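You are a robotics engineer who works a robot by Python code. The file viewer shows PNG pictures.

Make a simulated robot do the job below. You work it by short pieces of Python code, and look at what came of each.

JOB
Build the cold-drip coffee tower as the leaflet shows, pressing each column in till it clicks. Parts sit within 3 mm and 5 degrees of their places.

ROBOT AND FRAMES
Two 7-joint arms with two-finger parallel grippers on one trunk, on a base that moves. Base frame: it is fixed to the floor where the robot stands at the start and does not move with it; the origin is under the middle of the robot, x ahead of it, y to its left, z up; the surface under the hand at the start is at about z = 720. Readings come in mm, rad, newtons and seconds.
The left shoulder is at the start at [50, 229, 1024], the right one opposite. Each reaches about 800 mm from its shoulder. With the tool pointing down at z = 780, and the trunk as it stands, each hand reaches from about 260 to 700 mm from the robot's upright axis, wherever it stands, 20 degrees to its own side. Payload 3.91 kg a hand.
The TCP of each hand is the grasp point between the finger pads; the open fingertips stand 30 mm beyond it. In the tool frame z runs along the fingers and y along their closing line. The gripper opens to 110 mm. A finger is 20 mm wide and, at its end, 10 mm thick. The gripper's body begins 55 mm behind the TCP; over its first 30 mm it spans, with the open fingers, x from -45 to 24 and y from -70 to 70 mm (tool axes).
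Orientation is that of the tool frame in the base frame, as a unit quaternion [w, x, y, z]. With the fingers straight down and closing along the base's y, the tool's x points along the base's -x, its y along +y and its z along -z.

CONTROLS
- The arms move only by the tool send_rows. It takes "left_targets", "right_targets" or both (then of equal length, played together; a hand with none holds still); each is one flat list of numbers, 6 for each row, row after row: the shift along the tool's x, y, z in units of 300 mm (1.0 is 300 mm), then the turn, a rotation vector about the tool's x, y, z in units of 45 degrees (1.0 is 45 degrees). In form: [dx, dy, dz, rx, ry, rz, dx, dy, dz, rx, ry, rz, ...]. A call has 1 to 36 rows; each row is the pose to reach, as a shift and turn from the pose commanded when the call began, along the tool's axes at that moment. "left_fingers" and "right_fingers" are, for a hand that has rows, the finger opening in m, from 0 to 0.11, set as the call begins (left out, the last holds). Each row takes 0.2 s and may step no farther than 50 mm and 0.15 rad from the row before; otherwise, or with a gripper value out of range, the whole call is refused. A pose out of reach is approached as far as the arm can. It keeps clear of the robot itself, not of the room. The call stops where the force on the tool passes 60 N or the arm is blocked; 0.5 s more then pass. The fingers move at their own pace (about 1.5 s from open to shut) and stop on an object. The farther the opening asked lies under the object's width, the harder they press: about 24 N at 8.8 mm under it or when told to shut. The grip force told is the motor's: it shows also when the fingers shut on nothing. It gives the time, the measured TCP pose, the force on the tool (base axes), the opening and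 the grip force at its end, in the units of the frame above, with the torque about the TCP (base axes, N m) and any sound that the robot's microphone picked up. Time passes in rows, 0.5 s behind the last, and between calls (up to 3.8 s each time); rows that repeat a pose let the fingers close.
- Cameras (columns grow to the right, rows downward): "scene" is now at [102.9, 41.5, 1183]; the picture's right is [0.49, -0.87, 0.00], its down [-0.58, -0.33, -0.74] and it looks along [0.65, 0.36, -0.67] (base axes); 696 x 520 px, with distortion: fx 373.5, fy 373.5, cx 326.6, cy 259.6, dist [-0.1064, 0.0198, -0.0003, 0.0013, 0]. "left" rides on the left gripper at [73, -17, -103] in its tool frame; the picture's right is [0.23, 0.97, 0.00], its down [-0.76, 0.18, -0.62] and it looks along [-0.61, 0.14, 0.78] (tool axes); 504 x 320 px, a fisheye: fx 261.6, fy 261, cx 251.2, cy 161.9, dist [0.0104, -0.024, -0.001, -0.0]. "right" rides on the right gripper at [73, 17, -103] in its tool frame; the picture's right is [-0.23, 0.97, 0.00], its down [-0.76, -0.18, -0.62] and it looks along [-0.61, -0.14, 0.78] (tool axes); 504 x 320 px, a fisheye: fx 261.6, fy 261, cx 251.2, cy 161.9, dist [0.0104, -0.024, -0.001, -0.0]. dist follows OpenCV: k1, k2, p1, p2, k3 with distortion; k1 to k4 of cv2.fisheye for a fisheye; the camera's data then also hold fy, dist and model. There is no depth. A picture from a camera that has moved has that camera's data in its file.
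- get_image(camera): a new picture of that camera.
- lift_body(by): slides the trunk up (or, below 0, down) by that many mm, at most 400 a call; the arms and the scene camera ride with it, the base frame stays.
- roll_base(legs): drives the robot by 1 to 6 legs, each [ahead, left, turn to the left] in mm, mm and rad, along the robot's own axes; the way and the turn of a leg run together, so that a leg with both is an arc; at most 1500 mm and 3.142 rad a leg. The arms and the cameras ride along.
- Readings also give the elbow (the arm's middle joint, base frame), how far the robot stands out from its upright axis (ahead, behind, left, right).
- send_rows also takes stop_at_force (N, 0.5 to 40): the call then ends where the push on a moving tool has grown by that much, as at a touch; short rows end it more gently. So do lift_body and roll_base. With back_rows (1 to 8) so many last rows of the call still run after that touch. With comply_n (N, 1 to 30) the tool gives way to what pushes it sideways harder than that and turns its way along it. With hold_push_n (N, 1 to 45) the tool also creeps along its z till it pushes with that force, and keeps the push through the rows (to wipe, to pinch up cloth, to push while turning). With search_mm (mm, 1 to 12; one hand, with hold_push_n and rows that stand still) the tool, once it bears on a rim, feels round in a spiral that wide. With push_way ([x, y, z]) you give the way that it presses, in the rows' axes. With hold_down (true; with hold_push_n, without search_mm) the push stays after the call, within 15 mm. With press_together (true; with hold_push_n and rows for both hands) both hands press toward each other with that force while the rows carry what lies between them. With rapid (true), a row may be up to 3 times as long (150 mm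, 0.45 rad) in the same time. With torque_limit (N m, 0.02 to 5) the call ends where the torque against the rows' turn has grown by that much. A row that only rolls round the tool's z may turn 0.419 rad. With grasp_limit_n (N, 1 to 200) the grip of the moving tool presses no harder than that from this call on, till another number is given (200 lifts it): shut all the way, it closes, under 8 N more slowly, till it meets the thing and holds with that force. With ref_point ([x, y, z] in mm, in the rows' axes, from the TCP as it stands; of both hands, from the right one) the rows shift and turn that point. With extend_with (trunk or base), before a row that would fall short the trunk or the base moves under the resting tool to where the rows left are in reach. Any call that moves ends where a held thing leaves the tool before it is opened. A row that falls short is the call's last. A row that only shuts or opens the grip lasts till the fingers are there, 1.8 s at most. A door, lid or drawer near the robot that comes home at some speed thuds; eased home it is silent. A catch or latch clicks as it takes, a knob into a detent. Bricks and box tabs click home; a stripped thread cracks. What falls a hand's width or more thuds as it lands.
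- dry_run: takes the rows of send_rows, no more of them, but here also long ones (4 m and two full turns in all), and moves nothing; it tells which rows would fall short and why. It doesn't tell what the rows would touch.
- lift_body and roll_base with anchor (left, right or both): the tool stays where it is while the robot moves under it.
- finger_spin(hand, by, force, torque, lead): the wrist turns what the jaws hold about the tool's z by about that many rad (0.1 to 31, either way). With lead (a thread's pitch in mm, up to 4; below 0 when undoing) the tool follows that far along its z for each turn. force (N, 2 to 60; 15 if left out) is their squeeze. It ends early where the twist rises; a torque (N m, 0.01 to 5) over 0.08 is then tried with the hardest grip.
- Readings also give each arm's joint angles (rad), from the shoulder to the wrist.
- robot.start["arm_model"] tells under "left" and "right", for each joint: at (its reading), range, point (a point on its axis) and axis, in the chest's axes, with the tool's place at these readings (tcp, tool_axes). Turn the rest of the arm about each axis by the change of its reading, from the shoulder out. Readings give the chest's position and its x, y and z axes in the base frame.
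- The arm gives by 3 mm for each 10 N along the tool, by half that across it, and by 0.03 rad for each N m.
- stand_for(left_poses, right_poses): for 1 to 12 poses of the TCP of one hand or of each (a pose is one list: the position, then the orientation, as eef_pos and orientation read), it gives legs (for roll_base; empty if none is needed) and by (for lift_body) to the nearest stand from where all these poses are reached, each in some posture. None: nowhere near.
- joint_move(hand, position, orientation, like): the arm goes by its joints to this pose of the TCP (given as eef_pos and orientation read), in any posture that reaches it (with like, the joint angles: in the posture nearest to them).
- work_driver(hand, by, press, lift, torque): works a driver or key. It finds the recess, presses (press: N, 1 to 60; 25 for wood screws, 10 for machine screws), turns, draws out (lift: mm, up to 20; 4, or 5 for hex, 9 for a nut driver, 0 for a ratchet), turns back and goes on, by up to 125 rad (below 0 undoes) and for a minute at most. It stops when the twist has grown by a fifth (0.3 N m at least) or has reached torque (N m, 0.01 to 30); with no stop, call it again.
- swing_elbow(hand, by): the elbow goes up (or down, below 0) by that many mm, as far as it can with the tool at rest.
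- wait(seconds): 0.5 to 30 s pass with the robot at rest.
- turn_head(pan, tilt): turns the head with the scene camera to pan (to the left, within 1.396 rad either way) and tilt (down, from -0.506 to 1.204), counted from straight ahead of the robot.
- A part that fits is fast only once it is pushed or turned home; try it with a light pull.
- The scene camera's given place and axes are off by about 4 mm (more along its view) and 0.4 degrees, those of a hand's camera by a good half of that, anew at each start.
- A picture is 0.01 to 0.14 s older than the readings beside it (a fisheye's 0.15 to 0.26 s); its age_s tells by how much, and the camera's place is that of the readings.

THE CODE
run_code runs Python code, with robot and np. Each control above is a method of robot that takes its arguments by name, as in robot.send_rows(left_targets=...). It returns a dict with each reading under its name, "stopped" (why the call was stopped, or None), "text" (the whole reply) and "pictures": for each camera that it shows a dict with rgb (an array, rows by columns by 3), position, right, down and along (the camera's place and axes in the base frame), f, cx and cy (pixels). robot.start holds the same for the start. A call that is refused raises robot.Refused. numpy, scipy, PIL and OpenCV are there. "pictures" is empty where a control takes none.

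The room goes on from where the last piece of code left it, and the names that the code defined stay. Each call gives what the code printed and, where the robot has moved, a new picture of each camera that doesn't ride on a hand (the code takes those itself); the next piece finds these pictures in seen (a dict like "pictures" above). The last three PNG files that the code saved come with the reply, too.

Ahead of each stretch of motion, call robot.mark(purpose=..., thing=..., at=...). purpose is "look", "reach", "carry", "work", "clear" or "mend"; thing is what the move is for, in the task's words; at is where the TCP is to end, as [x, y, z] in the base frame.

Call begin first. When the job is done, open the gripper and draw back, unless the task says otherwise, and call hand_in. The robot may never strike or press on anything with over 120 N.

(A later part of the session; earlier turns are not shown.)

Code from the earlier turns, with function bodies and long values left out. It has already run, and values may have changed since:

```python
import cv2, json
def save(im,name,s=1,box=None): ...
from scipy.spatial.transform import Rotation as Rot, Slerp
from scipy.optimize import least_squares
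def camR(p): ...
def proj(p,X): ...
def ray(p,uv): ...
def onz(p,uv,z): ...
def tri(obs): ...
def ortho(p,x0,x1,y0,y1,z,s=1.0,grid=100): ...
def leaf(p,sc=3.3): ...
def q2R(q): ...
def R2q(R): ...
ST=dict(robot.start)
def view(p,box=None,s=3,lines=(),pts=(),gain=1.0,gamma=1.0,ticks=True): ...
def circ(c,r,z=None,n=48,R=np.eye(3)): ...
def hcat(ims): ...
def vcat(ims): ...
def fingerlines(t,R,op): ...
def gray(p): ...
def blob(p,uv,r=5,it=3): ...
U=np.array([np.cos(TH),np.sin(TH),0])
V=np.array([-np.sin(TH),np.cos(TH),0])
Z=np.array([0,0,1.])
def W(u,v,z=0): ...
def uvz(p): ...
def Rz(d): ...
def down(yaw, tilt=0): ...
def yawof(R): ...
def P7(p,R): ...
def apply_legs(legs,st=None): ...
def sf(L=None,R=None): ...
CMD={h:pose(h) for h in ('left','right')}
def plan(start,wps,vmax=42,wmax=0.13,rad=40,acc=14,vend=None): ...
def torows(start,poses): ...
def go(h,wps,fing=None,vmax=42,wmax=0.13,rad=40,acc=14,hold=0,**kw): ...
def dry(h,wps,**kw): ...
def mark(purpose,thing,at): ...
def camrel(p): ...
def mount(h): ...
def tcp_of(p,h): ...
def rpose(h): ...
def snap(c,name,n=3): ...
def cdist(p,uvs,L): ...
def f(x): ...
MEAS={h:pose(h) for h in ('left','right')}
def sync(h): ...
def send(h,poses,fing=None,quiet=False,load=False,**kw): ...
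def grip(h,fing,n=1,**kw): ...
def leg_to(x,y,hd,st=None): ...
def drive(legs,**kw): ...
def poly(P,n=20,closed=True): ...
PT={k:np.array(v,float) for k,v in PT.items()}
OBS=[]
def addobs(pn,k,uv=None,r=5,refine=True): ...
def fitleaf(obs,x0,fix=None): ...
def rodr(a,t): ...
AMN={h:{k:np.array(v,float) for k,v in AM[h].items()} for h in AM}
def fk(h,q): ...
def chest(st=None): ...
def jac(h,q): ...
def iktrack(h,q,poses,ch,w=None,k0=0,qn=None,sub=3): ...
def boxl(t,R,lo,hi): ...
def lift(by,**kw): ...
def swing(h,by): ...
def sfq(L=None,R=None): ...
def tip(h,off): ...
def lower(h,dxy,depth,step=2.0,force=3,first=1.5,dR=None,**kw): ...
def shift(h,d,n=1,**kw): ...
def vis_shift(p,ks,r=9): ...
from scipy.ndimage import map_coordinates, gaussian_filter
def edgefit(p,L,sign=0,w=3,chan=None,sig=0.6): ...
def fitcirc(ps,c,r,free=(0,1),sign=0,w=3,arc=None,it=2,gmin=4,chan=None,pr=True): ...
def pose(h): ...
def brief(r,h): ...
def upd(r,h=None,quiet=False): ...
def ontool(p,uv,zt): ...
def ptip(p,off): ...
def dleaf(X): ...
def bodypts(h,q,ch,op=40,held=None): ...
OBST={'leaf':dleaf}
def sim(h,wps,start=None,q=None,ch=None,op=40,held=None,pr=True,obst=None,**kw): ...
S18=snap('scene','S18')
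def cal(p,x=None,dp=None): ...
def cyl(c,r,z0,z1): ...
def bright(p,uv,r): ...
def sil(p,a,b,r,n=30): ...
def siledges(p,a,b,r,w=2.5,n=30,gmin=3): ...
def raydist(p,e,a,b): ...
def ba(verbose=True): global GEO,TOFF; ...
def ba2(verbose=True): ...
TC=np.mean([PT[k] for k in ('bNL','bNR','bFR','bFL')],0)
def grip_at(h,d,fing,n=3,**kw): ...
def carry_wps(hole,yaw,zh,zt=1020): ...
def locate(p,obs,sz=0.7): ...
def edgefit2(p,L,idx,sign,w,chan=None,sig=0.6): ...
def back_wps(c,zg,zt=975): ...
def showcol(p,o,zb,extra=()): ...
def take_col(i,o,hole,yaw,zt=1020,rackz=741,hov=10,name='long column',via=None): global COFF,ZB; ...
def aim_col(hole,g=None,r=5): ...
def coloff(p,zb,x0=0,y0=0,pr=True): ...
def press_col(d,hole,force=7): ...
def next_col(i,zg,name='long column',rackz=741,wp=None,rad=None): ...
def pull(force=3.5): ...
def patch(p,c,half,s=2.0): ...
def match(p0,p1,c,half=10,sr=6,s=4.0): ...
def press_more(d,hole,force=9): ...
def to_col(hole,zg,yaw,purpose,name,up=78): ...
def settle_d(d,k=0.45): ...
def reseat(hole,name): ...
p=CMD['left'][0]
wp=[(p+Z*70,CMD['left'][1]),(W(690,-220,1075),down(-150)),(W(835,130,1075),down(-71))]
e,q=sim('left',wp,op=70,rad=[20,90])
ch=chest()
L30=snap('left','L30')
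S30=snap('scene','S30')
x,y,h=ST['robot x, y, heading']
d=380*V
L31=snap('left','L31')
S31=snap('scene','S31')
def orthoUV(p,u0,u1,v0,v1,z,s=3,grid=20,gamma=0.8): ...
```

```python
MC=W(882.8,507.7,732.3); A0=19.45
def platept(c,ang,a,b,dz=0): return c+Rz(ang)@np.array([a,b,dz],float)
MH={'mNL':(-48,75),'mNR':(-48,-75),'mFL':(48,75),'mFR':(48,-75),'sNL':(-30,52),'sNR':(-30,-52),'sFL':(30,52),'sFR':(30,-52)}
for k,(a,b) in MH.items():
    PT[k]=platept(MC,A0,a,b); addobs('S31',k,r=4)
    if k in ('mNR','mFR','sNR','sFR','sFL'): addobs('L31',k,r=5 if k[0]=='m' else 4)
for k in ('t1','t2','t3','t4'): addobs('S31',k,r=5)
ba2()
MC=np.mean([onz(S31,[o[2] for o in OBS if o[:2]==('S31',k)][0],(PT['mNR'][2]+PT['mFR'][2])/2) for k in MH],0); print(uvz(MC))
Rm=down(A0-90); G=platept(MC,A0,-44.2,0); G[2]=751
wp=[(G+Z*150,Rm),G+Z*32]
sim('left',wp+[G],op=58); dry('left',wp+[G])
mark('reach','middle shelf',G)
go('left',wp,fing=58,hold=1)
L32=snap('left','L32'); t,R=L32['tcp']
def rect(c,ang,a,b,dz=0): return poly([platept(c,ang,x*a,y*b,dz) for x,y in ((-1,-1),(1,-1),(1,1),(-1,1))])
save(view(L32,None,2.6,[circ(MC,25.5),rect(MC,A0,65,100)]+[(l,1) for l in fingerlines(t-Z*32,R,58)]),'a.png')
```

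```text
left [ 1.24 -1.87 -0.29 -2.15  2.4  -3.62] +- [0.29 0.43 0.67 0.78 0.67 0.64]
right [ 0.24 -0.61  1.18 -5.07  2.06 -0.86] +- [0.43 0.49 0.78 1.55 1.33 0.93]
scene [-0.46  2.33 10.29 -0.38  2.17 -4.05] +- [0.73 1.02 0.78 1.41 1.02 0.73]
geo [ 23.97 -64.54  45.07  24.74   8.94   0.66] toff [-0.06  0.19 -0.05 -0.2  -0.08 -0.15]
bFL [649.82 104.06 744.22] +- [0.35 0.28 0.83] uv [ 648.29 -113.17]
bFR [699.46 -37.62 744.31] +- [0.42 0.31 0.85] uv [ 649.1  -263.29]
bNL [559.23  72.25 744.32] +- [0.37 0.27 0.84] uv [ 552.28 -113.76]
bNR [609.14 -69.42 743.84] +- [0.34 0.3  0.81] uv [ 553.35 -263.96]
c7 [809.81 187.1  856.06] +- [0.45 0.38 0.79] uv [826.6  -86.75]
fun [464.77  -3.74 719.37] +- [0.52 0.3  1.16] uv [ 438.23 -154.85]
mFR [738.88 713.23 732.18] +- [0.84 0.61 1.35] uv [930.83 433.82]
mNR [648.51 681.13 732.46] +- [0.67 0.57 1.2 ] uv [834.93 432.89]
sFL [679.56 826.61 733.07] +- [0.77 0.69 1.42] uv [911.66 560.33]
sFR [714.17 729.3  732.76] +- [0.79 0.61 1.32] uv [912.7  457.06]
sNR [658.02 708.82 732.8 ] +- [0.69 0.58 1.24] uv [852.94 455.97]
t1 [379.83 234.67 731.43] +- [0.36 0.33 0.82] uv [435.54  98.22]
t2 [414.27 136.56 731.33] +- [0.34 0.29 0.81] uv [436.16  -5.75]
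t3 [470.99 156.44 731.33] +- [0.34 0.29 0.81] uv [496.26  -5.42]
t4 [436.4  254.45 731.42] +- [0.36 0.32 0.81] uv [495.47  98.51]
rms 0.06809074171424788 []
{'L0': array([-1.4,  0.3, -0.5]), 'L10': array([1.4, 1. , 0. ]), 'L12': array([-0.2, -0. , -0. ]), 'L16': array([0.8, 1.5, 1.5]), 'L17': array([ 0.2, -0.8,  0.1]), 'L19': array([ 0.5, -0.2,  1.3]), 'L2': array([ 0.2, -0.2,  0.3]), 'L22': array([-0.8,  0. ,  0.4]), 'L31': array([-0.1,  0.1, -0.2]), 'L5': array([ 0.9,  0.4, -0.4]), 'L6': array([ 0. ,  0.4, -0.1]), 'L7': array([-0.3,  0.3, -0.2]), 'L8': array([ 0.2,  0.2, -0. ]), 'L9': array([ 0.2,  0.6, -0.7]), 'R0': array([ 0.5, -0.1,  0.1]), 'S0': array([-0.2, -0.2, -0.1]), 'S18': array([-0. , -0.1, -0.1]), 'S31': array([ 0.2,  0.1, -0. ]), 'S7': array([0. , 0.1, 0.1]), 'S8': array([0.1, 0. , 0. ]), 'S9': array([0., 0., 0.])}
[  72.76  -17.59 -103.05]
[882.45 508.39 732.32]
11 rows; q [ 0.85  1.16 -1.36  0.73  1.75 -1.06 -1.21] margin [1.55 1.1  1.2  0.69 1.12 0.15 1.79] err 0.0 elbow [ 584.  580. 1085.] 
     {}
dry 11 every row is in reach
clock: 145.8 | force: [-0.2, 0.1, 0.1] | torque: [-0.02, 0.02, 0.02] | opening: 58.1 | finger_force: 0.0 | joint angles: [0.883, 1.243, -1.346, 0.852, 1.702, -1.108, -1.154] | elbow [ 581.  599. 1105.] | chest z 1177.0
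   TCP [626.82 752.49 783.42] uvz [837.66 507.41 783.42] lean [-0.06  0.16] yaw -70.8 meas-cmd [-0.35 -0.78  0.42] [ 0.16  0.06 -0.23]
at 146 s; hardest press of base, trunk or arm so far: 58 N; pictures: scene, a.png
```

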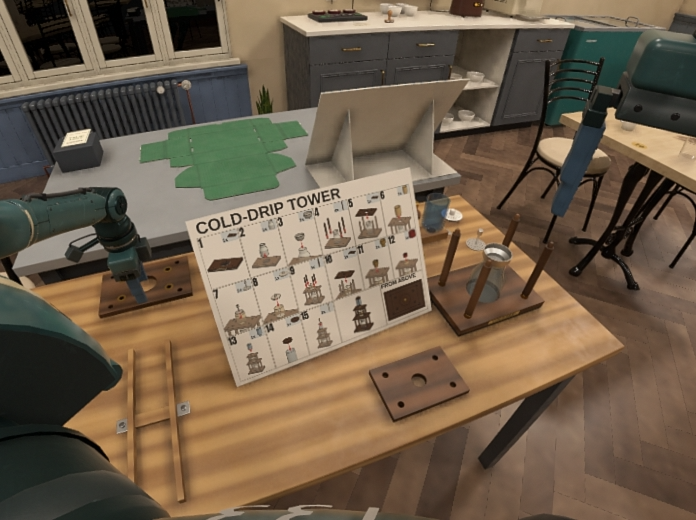

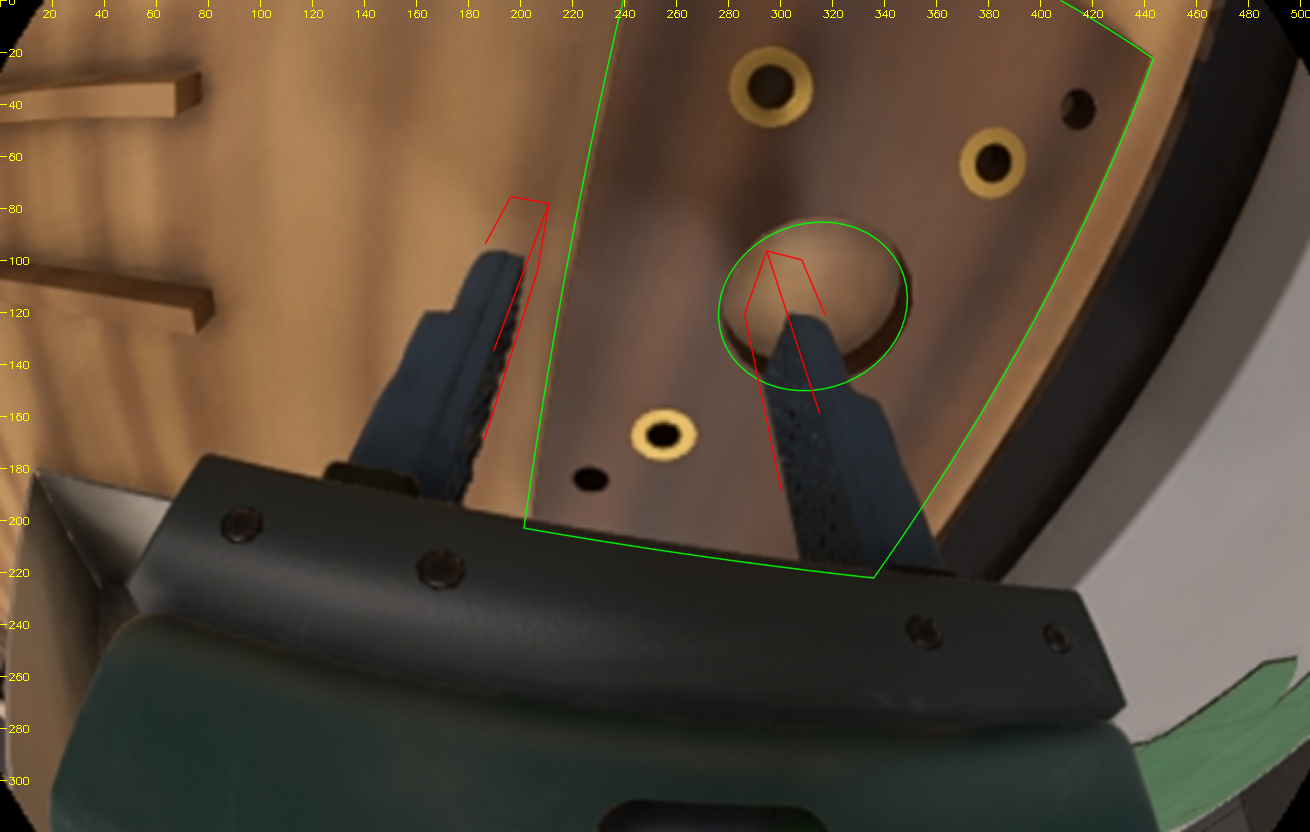

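```python
def holepx(p,X,r,sign=1,w=4):
    x=fitcirc([p],X,r,(0,1,3),sign=sign,w=w,it=3,pr=False); return proj(p,x[:3]),x[3]
def fitplate(p,c,Rp,model,keys,rad,free6=False,w=4):
    obs=[]
    for k in keys:
        m=np.r_[model[k],0]; uv,r=holepx(p,c+Rp@m,rad(k),w=w); obs.append((m,uv,r))
    def T(x): return c+x[:3],Rot.from_rotvec(x[3:]).as_matrix()@Rp
    def f(x):
        cc,RR=T(x); return np.r_[np.concatenate([proj(p,cc+RR@m)-uv for m,uv,_ in obs])/0.1,x[3:5]/(0.1 if free6 else 1e-4)]
    s=least_squares(f,np.zeros(6)); cc,RR=T(s.x)
    print('plate',uvz(cc),'yaw',np.degrees(np.arctan2(RR[1,0],RR[0,0])).round(2),'tilt',np.degrees(uvz(RR[:,2])[:2]),'res',(s.fun[:-2]*0.1).round(1),'r',np.round([o[2] for o in obs],1))
    return cc,RR
radm=lambda k:5.5 if k[0]=='m' else 5.0
cc,RR=fitplate(L32,MC,Rz(A0),MH,('mNR','mFL','sNL','sNR','sFL'),radm)
t,R=L32['tcp']; d=(cc+RR@[-44.2,0,0]-t); print(d)
dyaw=np.degrees(np.arctan2(RR[1,0],RR[0,0]))-90-yawof(R); print(dyaw)
p,Rc=CMD['left']; dz=d[2]+30-10.5
Rn=Rz(dyaw*0.7)@Rc
r=send('left',[(p+np.r_[d[:2]*0.8,dz*f],Rn) for f in (0.15,0.35,0.55,0.72,0.86,0.95,1.0)],stop_at_force=4)
grip('left',0)
L33=snap('left','L33'); t,R=L33['tcp']
cc,RR=fitplate(L33,cc,RR,MH,('mFL','sNL','sNR','sFL'),radm,w=5)
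print('plate in tool',R.T@(cc-t))
save(view(L33,None,2.6,[circ(cc,25.5)]+[circ(cc+RR@np.r_[m,0],5) for m in MH.values()]),'a.png')
```

```text
code33:5: RuntimeWarning: invalid value encountered in divide
  im=np.asarray(p['rgb'],np.float32); q=proj(p,L); t=np.gradient(q,axis=0); n=np.c_[t[:,1],-t[:,0]]; n/=np.linalg.norm(n,axis=1,keepdims=True)
plate [872.73 514.65 732.53] yaw -70.09 tilt [ 2.37 -1.22] res [10199.  10012.1   -50.3   133.7    89.     55.4   -21.1  -118.8   -30.7    92.9] r [-145.1    5.6    5.3    5.     5.2]
[ 14.83  59.72 -49.84]
-89.309237907745
Traceback (most recent call last):
  File "code62", line 20, in <module>
    r=send('left',[(p+np.r_[d[:2]*0.8,dz*f],Rn) for f in (0.15,0.35,0.55,0.72,0.86,0.95,1.0)],stop_at_force=4)
  File "code14", line 9, in send
    r=upd(robot.send_rows(**a,**kw),h,quiet)
          ~~~~~~~~~~~~~~~^^^^^^^^^^
Refused: row 1 steps farther than a row can; nothing moved
at 146 s; hardest press of base, trunk or arm so far: 58 N; pictures: scene
```

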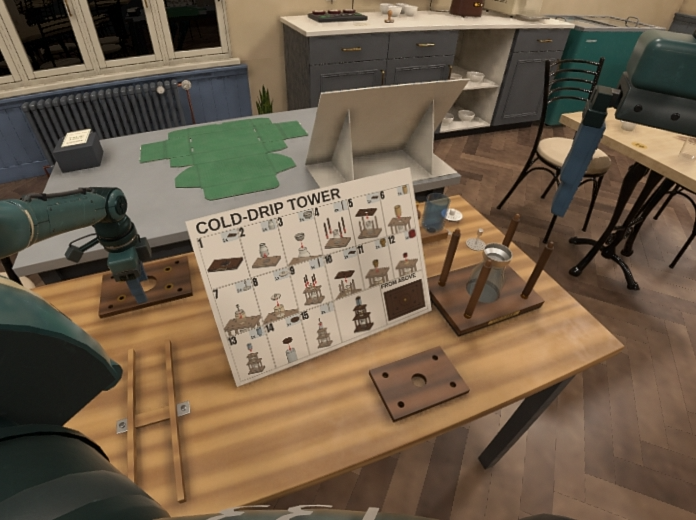

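```python
def holepx(p,X,r,sign=1,w=4,R=np.eye(3),arc=None):
    X=np.array(X,float); q=proj(p,circ(X,r,R=R)); rp=np.linalg.norm(q-q.mean(0),axis=1).max()
    if arc is None:
        uv=blob(p,proj(p,X),rp+3.5,5); X=onz(p,uv,X[2]); w=2
    x=fitcirc([p],X,r,(0,1),sign=sign,w=w,it=2,pr=False,arc=arc)
    x2=fitcirc([p],x[:3],r,(0,1,3),sign=sign,w=1.5,it=1,pr=False) if arc is None else x
    assert abs(x2[3]-r)<1.0,(x,x2)
    return proj(p,x2[:3]),x2[3]
cc,RR=fitplate(L32,MC,Rz(A0),MH,('mNR','mFL','sNL','sNR','sFL'),radm)
t,R=L32['tcp']; d=(cc+RR@[-44.2,0,0]-t); print(d)
dyaw=np.degrees(np.arctan2(RR[1,0],RR[0,0]))-90-yawof(R); print(dyaw)
```

```text
plate [883.94 509.23 730.35] yaw 19.58 tilt [0. 0.] res [ 0.   0.   0.1  0.1 -0.1 -0.1  0.1 -0.1 -0.1 -0. ] r [5.4 5.6 5.3 5.  5.2]
[  0.59   1.89 -52.98]
0.3593740695365284
at 146 s; hardest press of base, trunk or arm so far: 58 N; pictures: none, as the robot has not moved
```

```python
p,Rc=CMD['left']; dz=d[2]+30-10.2
Rn=Rz(dyaw*0.7)@Rc
r=send('left',[(p+np.r_[d[:2]*0.8,dz*f],Rn) for f in (0.15,0.33,0.51,0.68,0.82,0.92,0.97,1.0)],stop_at_force=4)
grip('left',0)
L33=snap('left','L33'); t,R=L33['tcp']
cc,RR=fitplate(L33,cc,RR,MH,('mFL','sNL','sNR','sFL'),radm,w=5)
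print('plate in tool',R.T@(cc-t))
save(view(L33,None,2.6,[circ(cc,25.5)]+[circ(cc+RR@np.r_[m,0],5) for m in MH.values()]),'a.png')
```

```text
clock: 148.0 | force: [-0.1, -0.1, 0.2] | torque: [0.0, -0.01, 0.02] | opening: 58.1 | finger_force: 0.0 | joint angles: [0.831, 1.147, -1.33, 0.698, 1.735, -1.066, -1.225] | elbow [ 583.  577. 1084.] | chest z 1176.9
   TCP [628.34 755.61 750.75] uvz [840.11 509.88 750.75] lean [-0.03  0.12] yaw -70.3 meas-cmd [0.87 1.22 0.72] [ 0.04 -0.    0.07]
clock: 148.7 | force: [1.6, 0.4, -0.4] | mean force: [0.08, -0.34, 0.17] | torque: [-0.04, 0.12, -0.01] | opening: 38.5 | finger_force: 24.2 | joint angles: [0.831, 1.148, -1.33, 0.702, 1.733, -1.066, -1.223] | elbow [ 583.  577. 1084.] | chest z 1176.9
   TCP [628.19 755.33 750.76] uvz [839.87 509.66 750.76] lean [-0.03  0.09] yaw -70.4 meas-cmd [0.42 0.54 0.49] [ 0.   -0.    0.04]
plate [867.65 518.77 727.11] yaw 106.38 tilt [-3.    1.57] res [ -254.5   -60.8  -106.5    91.7    98.2   -17.4 10224.  10046.5] r [5.7 5.5 5.1 5. ]
plate in tool [ 8.79 27.38 24.03]
at 149 s; hardest press of base, trunk or arm so far: 58 N; pictures: scene, a.png
```

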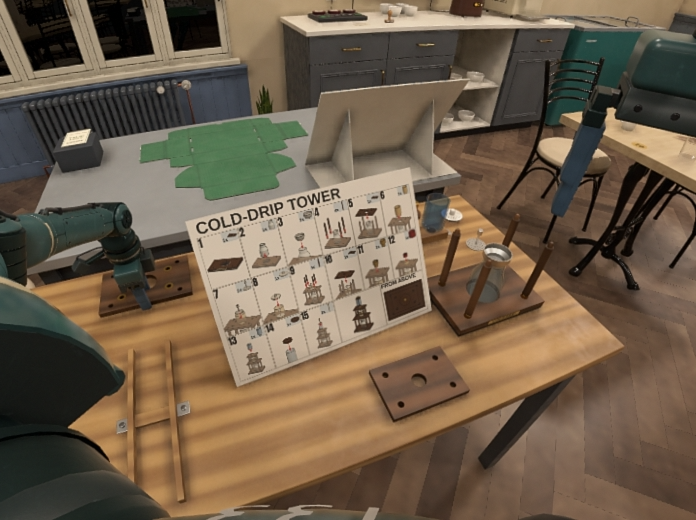

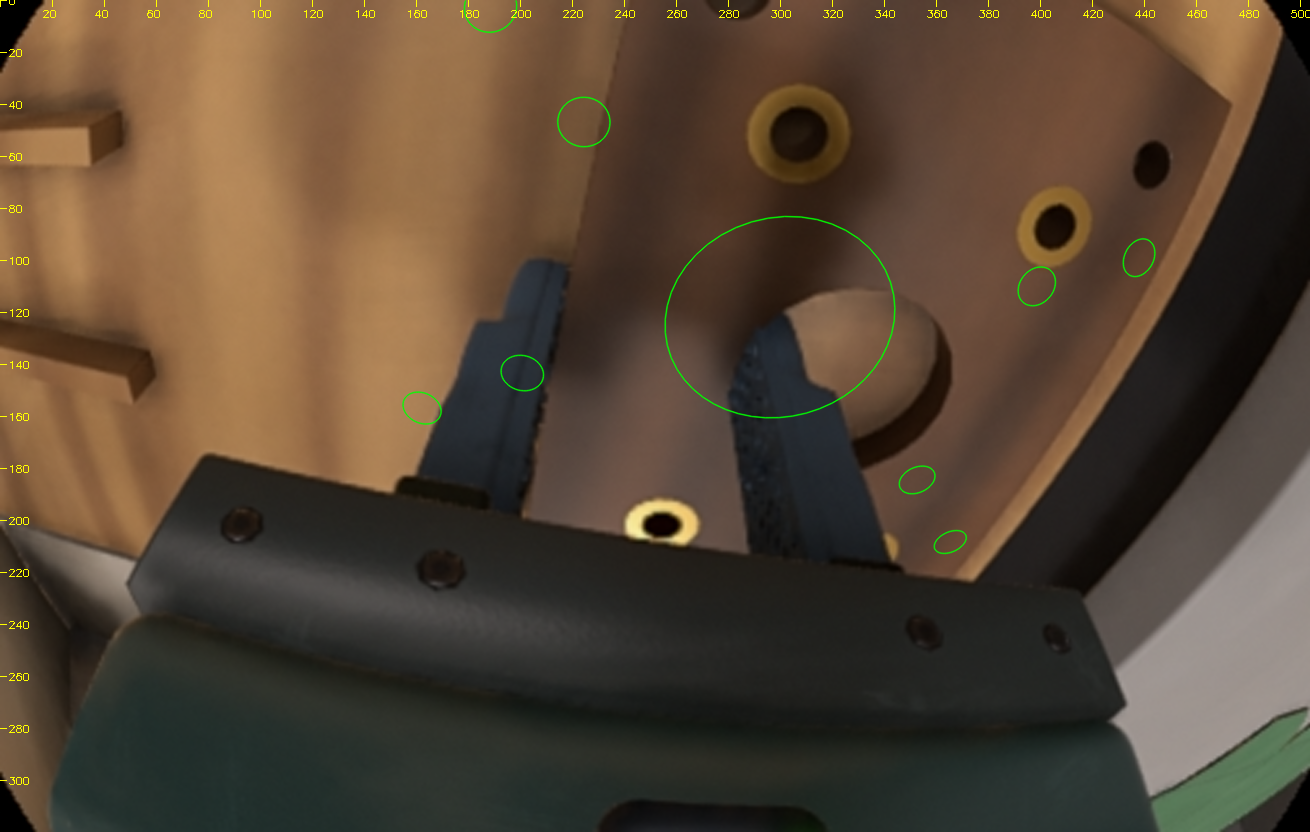

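```python
def fitcirc(ps,c,r,free=(0,1),sign=0,w=3,arc=None,it=2,gmin=4,chan=None,pr=True):
    x=np.r_[c,r].astype(float); free=list(free)
    for j in range(it):
        E=[]
        for p in ps:
            L=circ(x[:3],x[3],n=72)[:-1]
            if arc is not None:
                d=p['position'][:2]-x[:2]; a=np.degrees(np.arctan2(L[:,1]-x[1],L[:,0]-x[0])-np.arctan2(d[1],d[0]))
                arcs=arc if isinstance(arc,list) else [arc]
                idx=np.where(np.any([(a-a0)%360<=a1-a0 for a0,a1 in arcs],0))[0]
            else: idx=np.arange(72)
            im=np.asarray(p['rgb'],np.float32); q=proj(p,L); tt=np.roll(q,-1,0)-np.roll(q,1,0); n=np.c_[tt[:,1],-tt[:,0]]; n/=np.linalg.norm(n,axis=1,keepdims=True)
            if ((q-q.mean(0))*n).sum()<0: n=-n
            q=q[idx];n=n[idx]; ww=w if j==0 else min(w,2)
            s_=np.arange(-ww,ww+0.01,0.1); pts=q[:,None]+s_[None,:,None]*n[:,None]
            prf=np.stack([map_coordinates(gaussian_filter(im[...,c_],0.6),[pts[...,1],pts[...,0]],order=3,mode='nearest') for c_ in range(3)],-1)
            g=np.gradient(prf,axis=1)*10
            g=np.linalg.norm(g,axis=2) if sign==0 else sign*(g.mean(2) if chan is None else g@np.array(chan))
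            i=g.argmax(1); k=np.arange(len(q)); ok=(i>0)&(i<len(s_)-1)&(g[k,i]>gmin); E.append(pts[k,i][ok])
        def f(y):
            xx=x.copy(); xx[free]+=y
            return np.r_[np.concatenate([cdist(p,e,circ(xx[:3],xx[3],n=120)) for p,e in zip(ps,E)]),y*0.02]
        s=least_squares(f,np.zeros(len(free)),loss='soft_l1',f_scale=0.3,bounds=(-6,6))
        s=least_squares(f,s.x,loss='cauchy',f_scale=0.4,bounds=(-6,6)); x[free]+=s.x
    if pr: print('circle',x,'uv',uvz(x[:2])[:2],'n',len(s.fun)-len(free),'med res',np.median(np.abs(s.fun)).round(2))
    return x
cc,RR=fitplate(L33,W(884.5,509.3,730.5),Rz(19.6),MH,('mFL','sNL','sNR','sFL'),radm,w=5)
t,R=L33['tcp']; PIN=(R.T@(cc-t),R.T@RR); print('plate in tool',PIN[0])
assert np.abs(PIN[0]-[0,45,20]).max()<3
mark('carry','middle shelf',W(556,-188,916))
go('left',[CMD['left'][0]+Z*45-U*10],vmax=14,acc=5,hold=1)
L34=snap('left','L34'); S34=snap('scene','S34'); t,R=L34['tcp']
cc,RR=fitplate(L34,t+R@PIN[0],R@PIN[1],MH,('mFL','sNL','sNR','sFL'),radm,True); print('plate in tool',R.T@(cc-t))
fitplate(L33,W(884.5,509.3,730.5),Rz(19.6),MH,('mFL','sNL','sNR','sFL'),radm,True)
save(view(L34,None,2.6,[circ(cc,25.5)]+[circ(cc+RR@np.r_[m,0],5) for m in MH.values()]),'a.png')
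```

```text
plate [885.99 509.17 732.16] yaw 19.61 tilt [0. 0.] res [ 0.2  0.1 -0.1 -0.   0.1 -0.  -0.1 -0. ] r [5.7 5.5 5.1 5.4]
plate in tool [-1.01 45.61 18.97]
clock: 150.6 | force: [0.3, 0.0, -2.1] | torque: [-0.03, 0.07, 0.01] | opening: 38.6 | finger_force: 25.0 | joint angles: [0.866, 1.3, -1.316, 0.951, 1.681, -1.122, -1.098] | elbow [ 577.  614. 1112.] | chest z 1176.9
   TCP [617.76 750.6  795.17] uvz [828.47 508.58 795.17] lean [-0.25 -0.07] yaw -70.3 meas-cmd [-0.55 -0.95 -0.09] [-0.16  0.22  0.07]
Traceback (most recent call last):
  File "code65", line 34, in <module>
    cc,RR=fitplate(L34,t+R@PIN[0],R@PIN[1],MH,('mFL','sNL','sNR','sFL'),radm,True); print('plate in tool',R.T@(cc-t))
          ~~~~~~~~^^^^^^^^^^^^^^^^^^^^^^^^^^^^^^^^^^^^^^^^^^^^^^^^^^^^^^^^^^^^^^^^
  File "code62", line 7, in fitplate
    m=np.r_[model[k],0]; uv,r=holepx(p,c+Rp@m,rad(k),w=w); obs.append((m,uv,r))
                              ~~~~~~^^^^^^^^^^^^^^^^^^^^^
  File "code63", line 8, in holepx
    assert abs(x2[3]-r)<1.0,(x,x2)
           ^^^^^^^^^^^^^^^^
AssertionError: (array([655.42, 697.78, 776.59,   5.  ]), array([657.32, 691.83, 776.59,   9.74]))
at 151 s; hardest press of base, trunk or arm so far: 58 N; pictures: scene
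```

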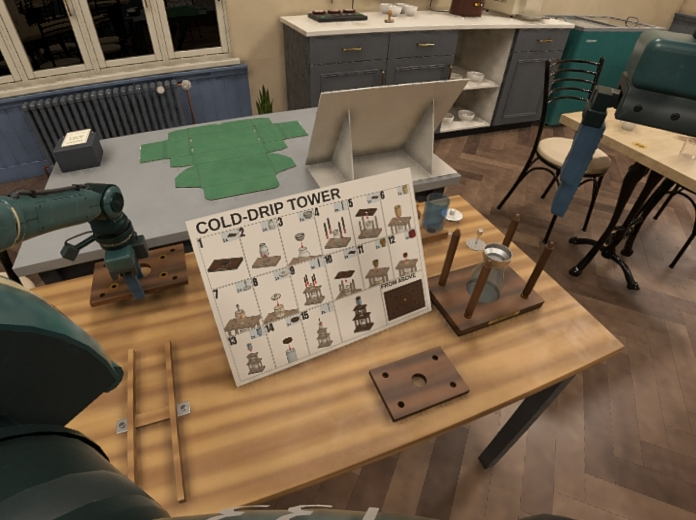

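```python
def holepx(p,X,r,sign=1,w=4,R=np.eye(3),arc=None):
    X=np.array(X,float)
    x=fitcirc([p],X,r,(0,1),sign=sign,w=w,it=3,pr=False,arc=arc)
    x2=fitcirc([p],x[:3],r,(0,1,3),sign=sign,w=1.5,it=1,pr=False) if arc is None else x
    assert abs(x2[3]-r)<1.0,(x,x2)
    return proj(p,x2[:3]),x2[3]
t,R=L34['tcp']
cc,RR=fitplate(L34,t+R@PIN[0],R@PIN[1],MH,('mFL','sNL','sNR','sFL'),radm,True,w=3); print('plate in tool',R.T@(cc-t))
c0,R0p=fitplate(L33,W(886,509.2,732),Rz(19.6),MH,('mFL','sNL','sNR','sFL'),radm,True,w=3)
save(view(L34,None,2.6,[circ(cc,25.5)]+[circ(cc+RR@np.r_[m,0],5) for m in MH.values()]),'a.png')
def plate_pts(PIN,a,b): 
    P=poly([[x*a,y*b,-6] for x,y in ((-1,-1),(1,-1),(1,1),(-1,1))],9); return (PIN[0]+P@PIN[1].T,6)
HP=plate_pts(PIN,65,100)
p=CMD['left'][0]
wp=[W(760,530,1040),W(560,420,1060),(W(556,192,985),Rm)]
e,q=sim('left',wp,held=HP,rad=120); dry('left',wp,rad=120)
ch=chest()
for dv in (0,100,200,300,380):
    B=bodypts('left',q,(ch[0]-V*dv,ch[1]),40,HP); print(dv,sorted((round(fo(X).min()-r),k,on) for k,(X,r) in B.items() for on,fo in OBST.items())[:3])
```

```text
plate [874.98 507.55 776.4 ] yaw 19.63 tilt [0.39 0.07] res [ 0.1  0.1  0.  -0.   0.   0.  -0.2 -0.1] r [5.6 5.4 5.1 5.3]
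plate in tool [-1.   45.56 18.94]
plate [885.95 509.2  732.21] yaw 19.59 tilt [ 0.24 -0.07] res [ 0.1  0.1  0.   0.   0.   0.  -0.2 -0.1] r [5.6 5.4 5.1 5.3]
19 rows; q [ 1.18  0.88 -1.08  1.91  1.39 -1.82  0.24] margin [1.79 0.72 1.25 0.24 1.11 0.18 1.92] err 0.0 elbow [ 605.  480. 1104.] 
     {'held-leaf': (29, 18)}
dry 19 every row is in reach
0 [(29, 'held', 'leaf'), (104, 'fing', 'leaf'), (123, 'elbow', 'leaf')]
100 [(37, 'held', 'leaf'), (90, 'elbow', 'leaf'), (107, 'upper', 'leaf')]
200 [(44, 'held', 'leaf'), (55, 'held', 'cFL'), (55, 'held', 'cNL')]
300 [(52, 'held', 'leaf'), (55, 'fing', 'cNL'), (56, 'held', 'cFL')]
380 [(54, 'held', 'cNR'), (56, 'held', 'cFL'), (56, 'held', 'cFR')]
at 151 s; hardest press of base, trunk or arm so far: 58 N; pictures: scene, a.png
```

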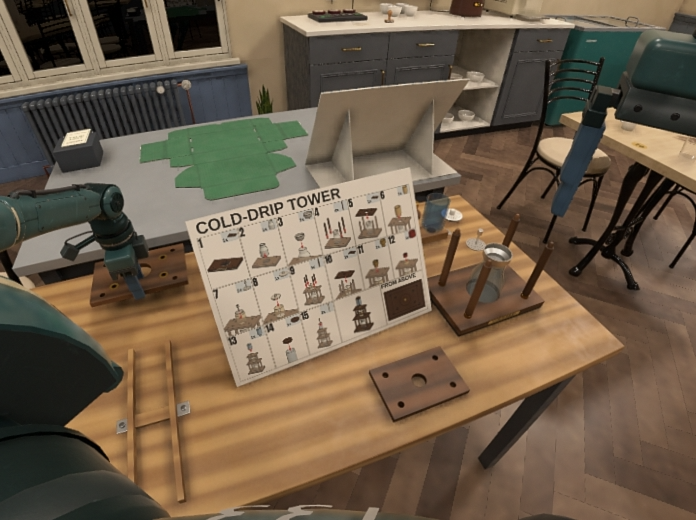

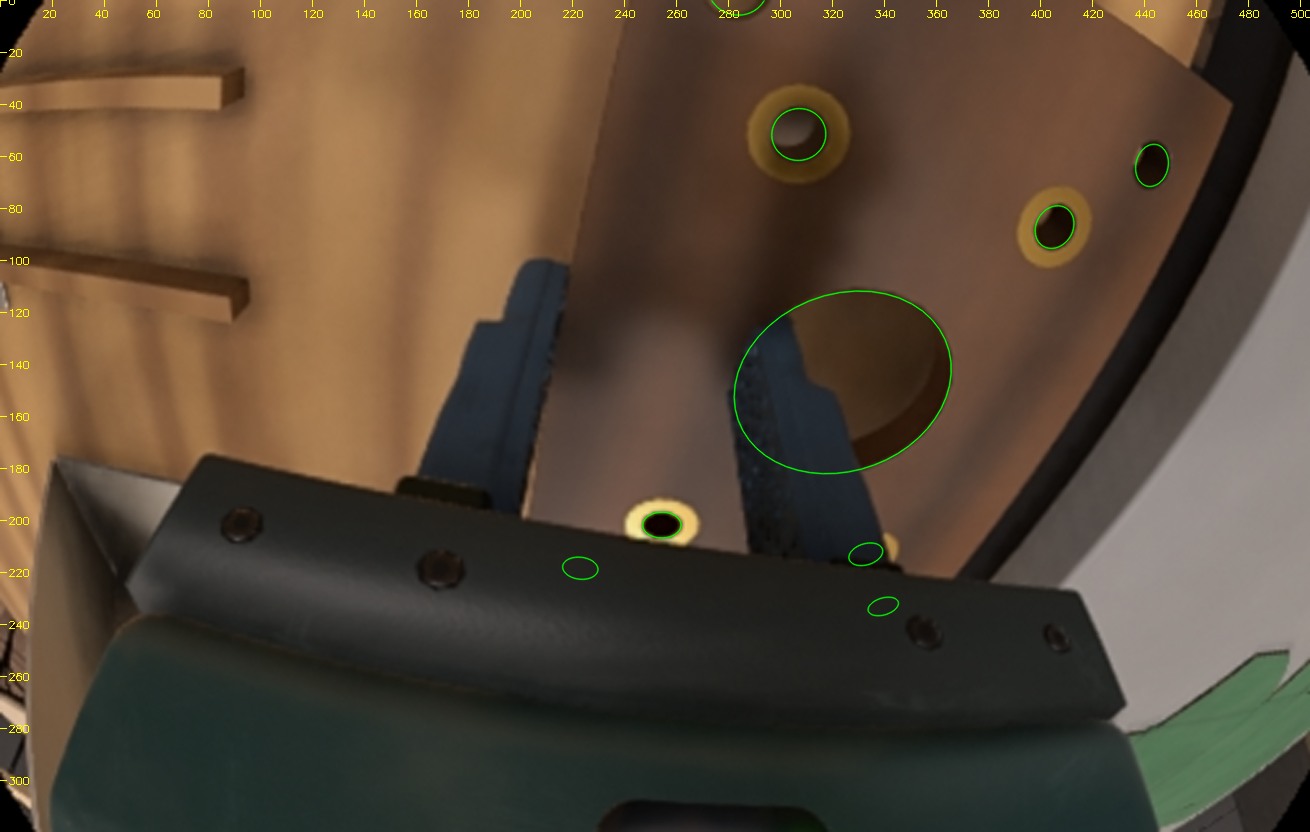

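```python
def f(x):
    return np.r_[cdist(L31,[(245.5,146),(261,158.7),(277.2,146),(250,154.5),(273,154),(261,133)],circ(x[:2],x[2],x[3],96)),cdist(L31,[(261,112),(250.5,116.5),(270.5,116)],circ(x[:2],x[4],720,96)),(x[4]-24.5)*1,(x[2]-28.5)*0.5]
s=least_squares(f,np.r_[W(895,335)[:2],28,795,24.5]); print(uvz(s.x[:2]),s.x,s.fun)
CH=s.x.copy()
print(ST['robot x, y, heading'])
out=set()
for v in (335,200,0,-190):
  for u in (900,930,960,990,1020):
    r=sfq(L=[(W(u,v,990),down(0))]); print(v,u,r)
```

```text
[891.71 327.37   0.  ] [736.54 599.84  27.65 801.95  24.57] [ 0.18  0.11 -0.06 -0.17 -0.26 -0.23 -0.06 -0.12  0.32  0.07 -0.43]
[-30.0, 383.6, -0.529]
335 900 [ 137.45  209.83  -60.33 1176.9 ]
335 930 [ 137.45  209.83  -60.33 1176.9 ]
335 960 None
335 990 None
335 1020 None
200 900 [ 137.45  209.83  -60.33 1176.9 ]
200 930 [ 137.45  209.83  -60.33 1176.9 ]
200 960 None
200 990 None
200 1020 None
0 900 [ 129.48  104.07  -60.33 1176.9 ]
0 930 [178.38  47.2  -60.33 976.9 ]
0 960 [ 708.29 -684.12   -0.29 1176.9 ]
0 990 [ 708.29 -684.12   -0.29 1176.9 ]
0 1020 [ 708.29 -684.12   -0.29 1176.9 ]
-190 900 [ 439.89 -717.07  -30.31 1176.9 ]
-190 930 [ 602.52 -676.15  -30.31 1176.9 ]
-190 960 [ 602.52 -676.15  -30.31 1176.9 ]
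-190 990 [ 602.52 -676.15  -30.31 1176.9 ]
-190 1020 [ 602.52 -676.15  -30.31 1176.9 ]
at 151 s; hardest press of base, trunk or arm so far: 58 N; pictures: scene
```

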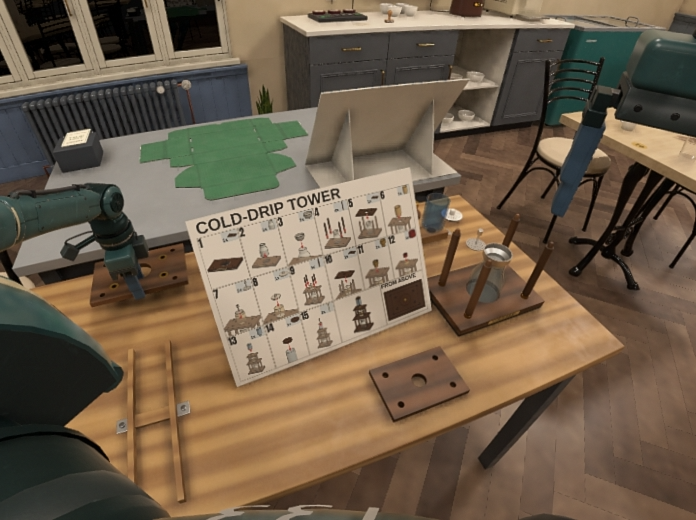

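```python
OBST['chamber']=cyl(CH[:2],28,720,803)
def simdrive(legs,qL=None,qR=None,heldL=None,n=12,st=None,z=None):
    qL=ST['left_joint angles'] if qL is None else qL; qR=ST['right_joint angles'] if qR is None else qR
    st=tuple(ST['robot x, y, heading']) if st is None else st; res={}; z=ST['chest position'][2] if z is None else z; tr=[]
    for lg in legs:
        for f in np.linspace(0,1,n):
            x,y,h=apply_legs([np.array(lg)*f],st); ch=(np.array([x,y,z]),Rz(np.degrees(h))); a=uvz([x,y])
            tr.append((round(a[0]),round(a[1]),round(np.degrees(h)),round(dtable([x,y]))))
            for hd,q,hl in (('left',qL,heldL),('right',qR,None)):
                for k,(X,r) in bodypts(hd,q,ch,ST[hd+'_opening'],hl).items():
                    for on,fo in OBST.items(): res[hd[0]+'.'+k+'-'+on]=min(res.get(hd[0]+'.'+k+'-'+on,1e9),round(fo(X).min()-r))
        st=(x,y,h)
    print('drive',sorted(res.items(),key=lambda a:a[1])[:5],'\n   ',tr[::2]+tr[-1:]); return ch
TCORN=onz(S18,(477,418),720); print(uvz(TCORN))
def dtable(xy):
    a=Rz(-A0)[:2,:2]@(np.array(xy[:2])-TCORN[:2]); return np.hypot(max(-a[0],a[0]-600,0),max(-a[1],a[1]-1200,0))
wp=[W(790,520,900),(W(560,480,985),down(-66)),(W(510,230,985),down(-58))]
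e,q=sim('left',wp,held=HP,rad=110); dry('left',wp,rad=110)
tg=W(133,196); lg=leg_to(tg[0],tg[1],-60); print(lg)
ch2=simdrive([lg],q,heldL=HP)
t,R,_,_=fk('left',q); s2=(ch2[0]+ch2[1]@t,ch2[1]@R); print(uvz(s2[0]),yawof(s2[1]))
e,q2=sim('left',[(W(555,-188,960),Rm),W(555,-188,915)],start=s2,q=q,ch=ch2,held=HP,obst=['leaf'])
e,q3=sim('left',[W(555,-188,970),W(650,-100,1070),(W(892,327,1060),down(-20)),W(892,327,808)],start=e,q=q2,ch=ch2,op=75,rad=[20,60,120])
```

```text
[ 374.56 -393.68  720.  ]
17 rows; q [ 1.11  0.95 -1.03  2.15  1.42 -1.84  0.62] margin [1.86 0.6  1.25 0.11 1.19 0.17 1.93] err 0.0 elbow [ 603.  506. 1099.] 
     {'held-leaf': (0, 9)}
dry 17 every row is in reach
[176.68912637320764, -44.59824240015521, -0.5181975511965976]
drive [('l.held-cNL', 55), ('l.held-leaf', 61), ('l.elbow-leaf', 63), ('l.held-cNR', 67), ('l.upper-leaf', 80)] 
    [(97, 372, -30, 272), (110, 342, -36, 259), (120, 311, -41, 249), (128, 278, -47, 241), (132, 246, -52, 237), (134, 213, -57, 236), (133, 196, -60, 237)]
[ 422.06 -131.39  985.  ] -87.69053492936642
8 rows; q [ 1.    1.05 -1.05  1.72  1.3  -1.62  0.4 ] margin [1.86 1.36 1.52 0.38 1.44 0.18 2.39] err 0.0 elbow [ 652.   97. 1094.] 
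     {'held-leaf': (36, 7)}
25 rows; q [ 1.77  2.   -2.37  0.86  1.94 -1.06 -0.5 ] margin [1.2  0.32 0.19 0.66 0.93 0.15 2.5 ] err 0.0 elbow [ 628.  355. 1139.] 
     {'fing-carafe': (36, 0), 'fing-chamber': (5, 23)}
at 151 s; hardest press of base, trunk or arm so far: 58 N; pictures: scene
```

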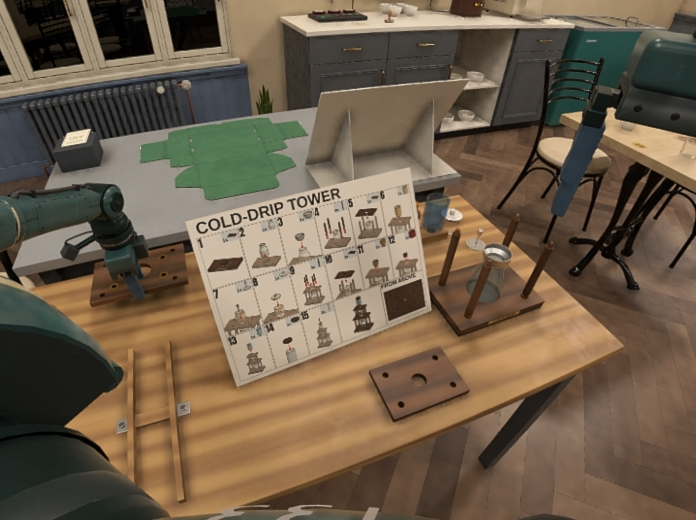

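```python
def clear_ok(h,wps,lim=20,skip=(),**kw):
    start=kw.pop('start',CMD[h]); held=kw.pop('held',None); op=kw.pop('op',40)
    ps=plan(start,wps,**kw); ch=chest(); qs=iktrack(h,ST[h+'_joint angles'],ps,ch); res={}
    for i,qq in enumerate(qs):
        for k,(X,r) in bodypts(h,qq,ch,op,held).items():
            for on,fo in OBST.items():
                if on in skip or (k+'-'+on) in skip: continue
                res[k+'-'+on]=min(res.get(k+'-'+on,(1e9,)),(round(fo(X).min()-r),i))
    w=sorted(res.items(),key=lambda a:a[1])[:4]; lo,hi=AMN[h]['range'].T; mg=np.minimum(np.array(qs)-lo,hi-np.array(qs)).min(0)
    r=dry(h,wps,**kw); print('   clearance',w,'joint margin',mg)
    return w[0][1][0]>=lim and 'every row' in r['text']
wp=[W(815,515,1062),(W(560,300,1062),down(-62)),(W(510,230,1000),down(-58))]
assert clear_ok('left',wp,25,held=HP,rad=[100,40],vmax=38,acc=10)
mark('carry','middle shelf',W(555,-188,915))
go('left',wp,rad=[100,40],vmax=38,acc=10)
t1=W(100,218); t2=W(132,203); l1=leg_to(t1[0],t1[1],-60); l2=leg_to(t2[0],t2[1],-60,(t1[0],t1[1],np.radians(-60)))
simdrive([l1,l2],heldL=HP)
assert ST['left_elbow'][2]>1080
drive([l1,l2])
L35=snap('left','L35'); S35=snap('scene','S35'); t,R=L35['tcp']
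cc,RR=fitplate(L35,t+R@PIN[0],R@PIN[1],MH,('mFL','sNL','sNR','sFL'),radm,True,w=3); print('plate in tool',R.T@(cc-t))
uv=proj(S35,TC+Z*120)
save(view(S35,(uv[0]-90,uv[1]-80,uv[0]+120,uv[1]+90),6,[circ(PT[k]+Z*z,r) for k in ('bNL','bNR','bFL','bFR') for z,r in ((140,7.5),(154,2.7))]),'a.png')
```

```text
dry 22 every row is in reach
   clearance [('held-leaf', (46, 10)), ('held-chamber', (48, 0)), ('fing-leaf', (54, 12)), ('body-leaf', (105, 3))] joint margin [1.65 0.98 1.25 0.35 1.19 0.14 1.92]
clock: 155.4 | force: [0.4, -0.1, -1.4] | torque: [-0.09, 0.06, 0.01] | opening: 38.6 | finger_force: 24.0 | joint angles: [1.286, 0.99, -1.182, 2.147, 1.524, -1.778, 0.639] | elbow [ 610.  507. 1130.] | chest z 1174.7
   TCP [ 407.03  383.36 1001.47] uvz [ 509.66  229.96 1001.47] lean [-0.24  0.11] yaw -58.1 meas-cmd [-0.31 -0.15  1.47] [ 0.11  0.24 -0.1 ]
drive [('l.held-leaf', 70), ('l.held-cNL', 71), ('l.held-cNR', 83), ('l.elbow-leaf', 93), ('l.held-cFL', 107)] 
    [(97, 372, -30, 272), (103, 345, -36, 266), (107, 317, -41, 262), (108, 288, -47, 261), (107, 260, -52, 262), (103, 232, -57, 267), (100, 218, -60, 270), (106, 215, -60, 264), (112, 213, -60, 258), (117, 210, -60, 252), (123, 207, -60, 247), (129, 204, -60, 241), (132, 203, -60, 238)]
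clock: 158.1 | force: [0.4, -0.2, -0.9] | torque: [-0.01, 0.07, 0.04] | opening: 38.6 | finger_force: 24.5 | joint angles: [1.286, 0.99, -1.182, 2.152, 1.517, -1.778, 0.642] | elbow [ 645.   65. 1130.] | chest z 1174.3
   left TCP [ 441.4    17.34 1001.18] [ 422.99 -127.31 1001.18] robot uv [129.82 199.19   0.  ]
plate [ 466.68 -141.71  982.21] yaw 2.31 tilt [0.11 0.16] res [ 0.1  0.   0.  -0.   0.   0.  -0.2 -0.1] r [5.7 5.4 5.1 5.3]
plate in tool [-1.07 45.56 18.95]
at 158 s; hardest press of base, trunk or arm so far: 58 N; pictures: scene, a.png
```

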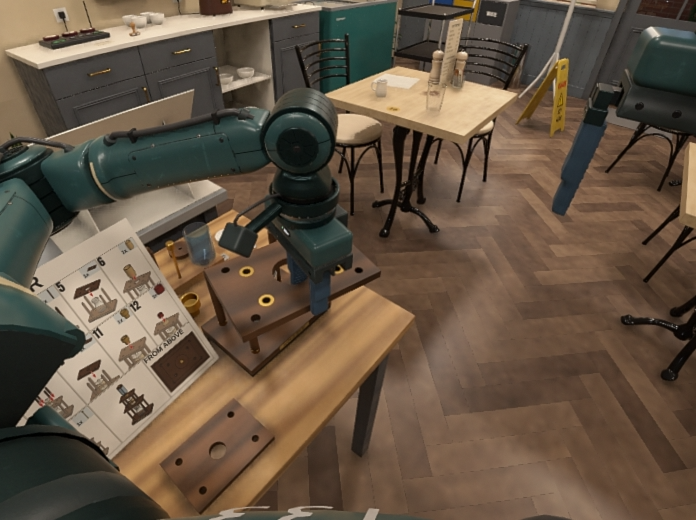

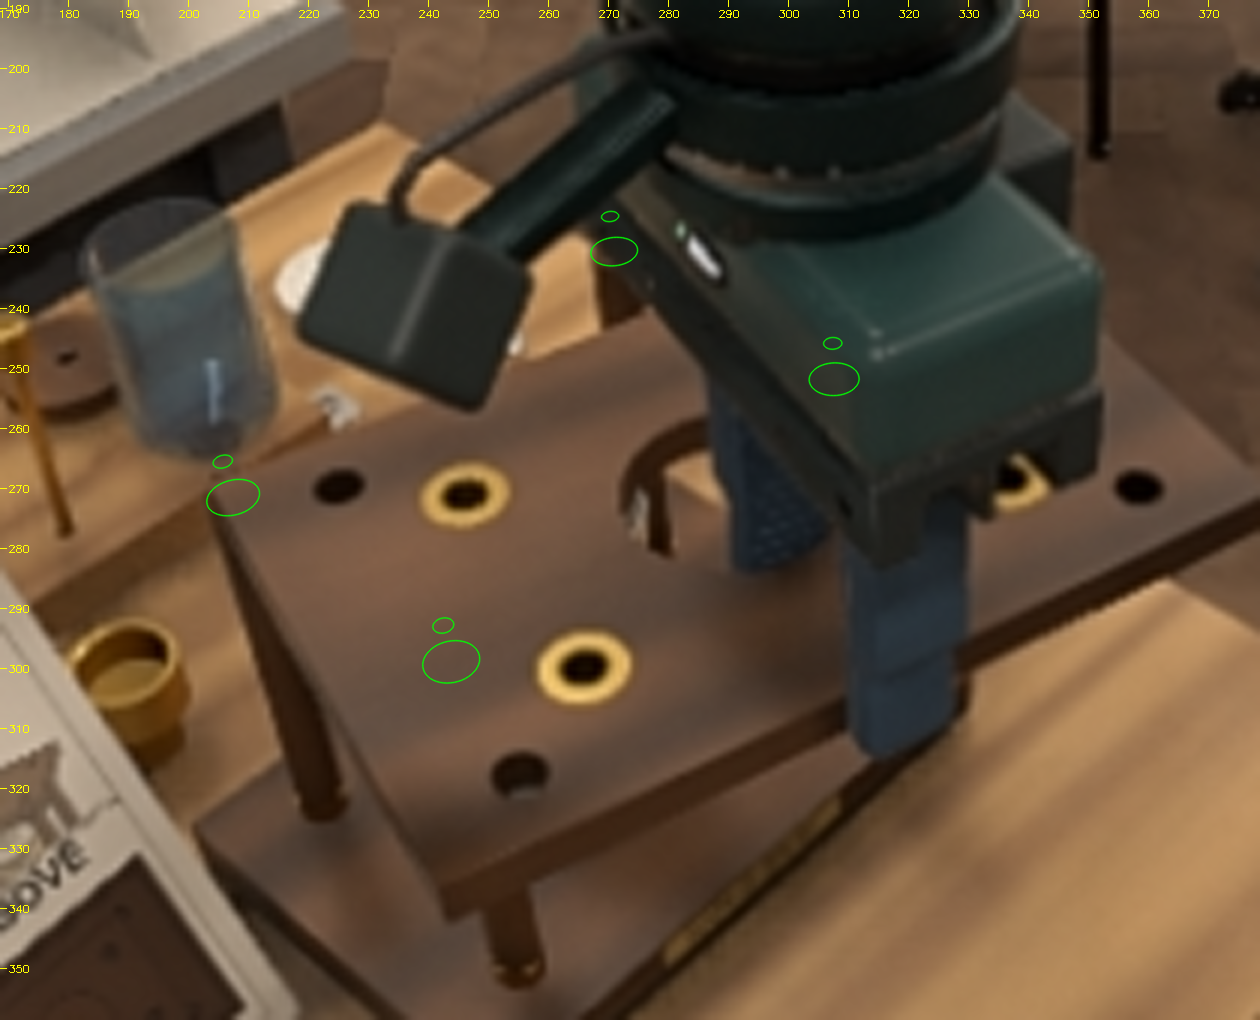

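```python
for k,uv in (('bFL',(266.3,276.5)),('bNL',(280.7,318.8)),('bFR',(350,255.7)),('bNR',(373.3,294))): print(k,uvz(onz(S30,uv,898)-PT[k]))
TC=np.mean([PT[k] for k in ('bNL','bNR','bFR','bFL')],0)
e=(PT['bNL']-PT['bNR']+PT['bFL']-PT['bFR']); A0=np.degrees(np.arctan2(-e[0],e[1])); print(TC,A0)
def tcp_for(c,ang,PIN):
    R=Rz(ang)@PIN[1].T; return c-R@PIN[0],R
tg,Rt=tcp_for(np.r_[TC[:2],916.5],A0,PIN)
wp=[(tg+Z*45,Rt),(tg,Rt)]
assert clear_ok('left',wp,3,held=HP,rad=25,vmax=30,acc=10)
go('left',wp,rad=25,vmax=30,acc=10,hold=1)
L36=snap('left','L36'); S36=snap('scene','S36'); t,R=L36['tcp']
cc=t+R@PIN[0]; RR=R@PIN[1]
pins=[circ(PT[k]+Z*z,r) for k in ('bNL','bNR','bFL','bFR') for z,r in ((0,7.5),(154,2.7))]
ls=pins+[(circ(cc+RR@np.r_[m,0],5.5),1) for m in MH.values()]
uv=proj(S36,TC+Z*120)
save(view(S36,(uv[0]-90,uv[1]-80,uv[0]+100,uv[1]+100),6,ls),'a.png')
save(view(L36,None,2.6,ls),'b.png')
```

```text
bFL [ -5.34   0.05 153.78]
bNL [ -2.44   0.17 153.68]
bFR [ -3.45   1.78 153.69]
bNR [ -3.11   2.02 154.16]
[629.41  17.31 744.17] 19.360099580777312
dry 9 every row is in reach
   clearance [('held-cNR', (8, 8)), ('held-cFR', (9, 8)), ('held-cNL', (9, 8)), ('held-cFL', (9, 8))] joint margin [1.68 1.4  1.35 0.38 1.35 0.23 2.37]
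clock: 160.2 | force: [0.7, -0.4, -2.3] | torque: [-0.02, 0.08, 0.03] | opening: 38.6 | finger_force: 23.7 | joint angles: [1.161, 1.079, -1.192, 1.724, 1.382, -1.614, 0.417] | elbow [ 654.   97. 1118.] | chest z 1174.3
   TCP [585.95   2.44 936.09] uvz [ 554.82 -188.46  936.09] lean [0.08 0.1 ] yaw -70.8 meas-cmd [-0.12 -0.65  0.63] [ 0.01 -0.11 -0.17]
at 160 s; hardest press of base, trunk or arm so far: 58 N; pictures: scene, a.png, b.png
```

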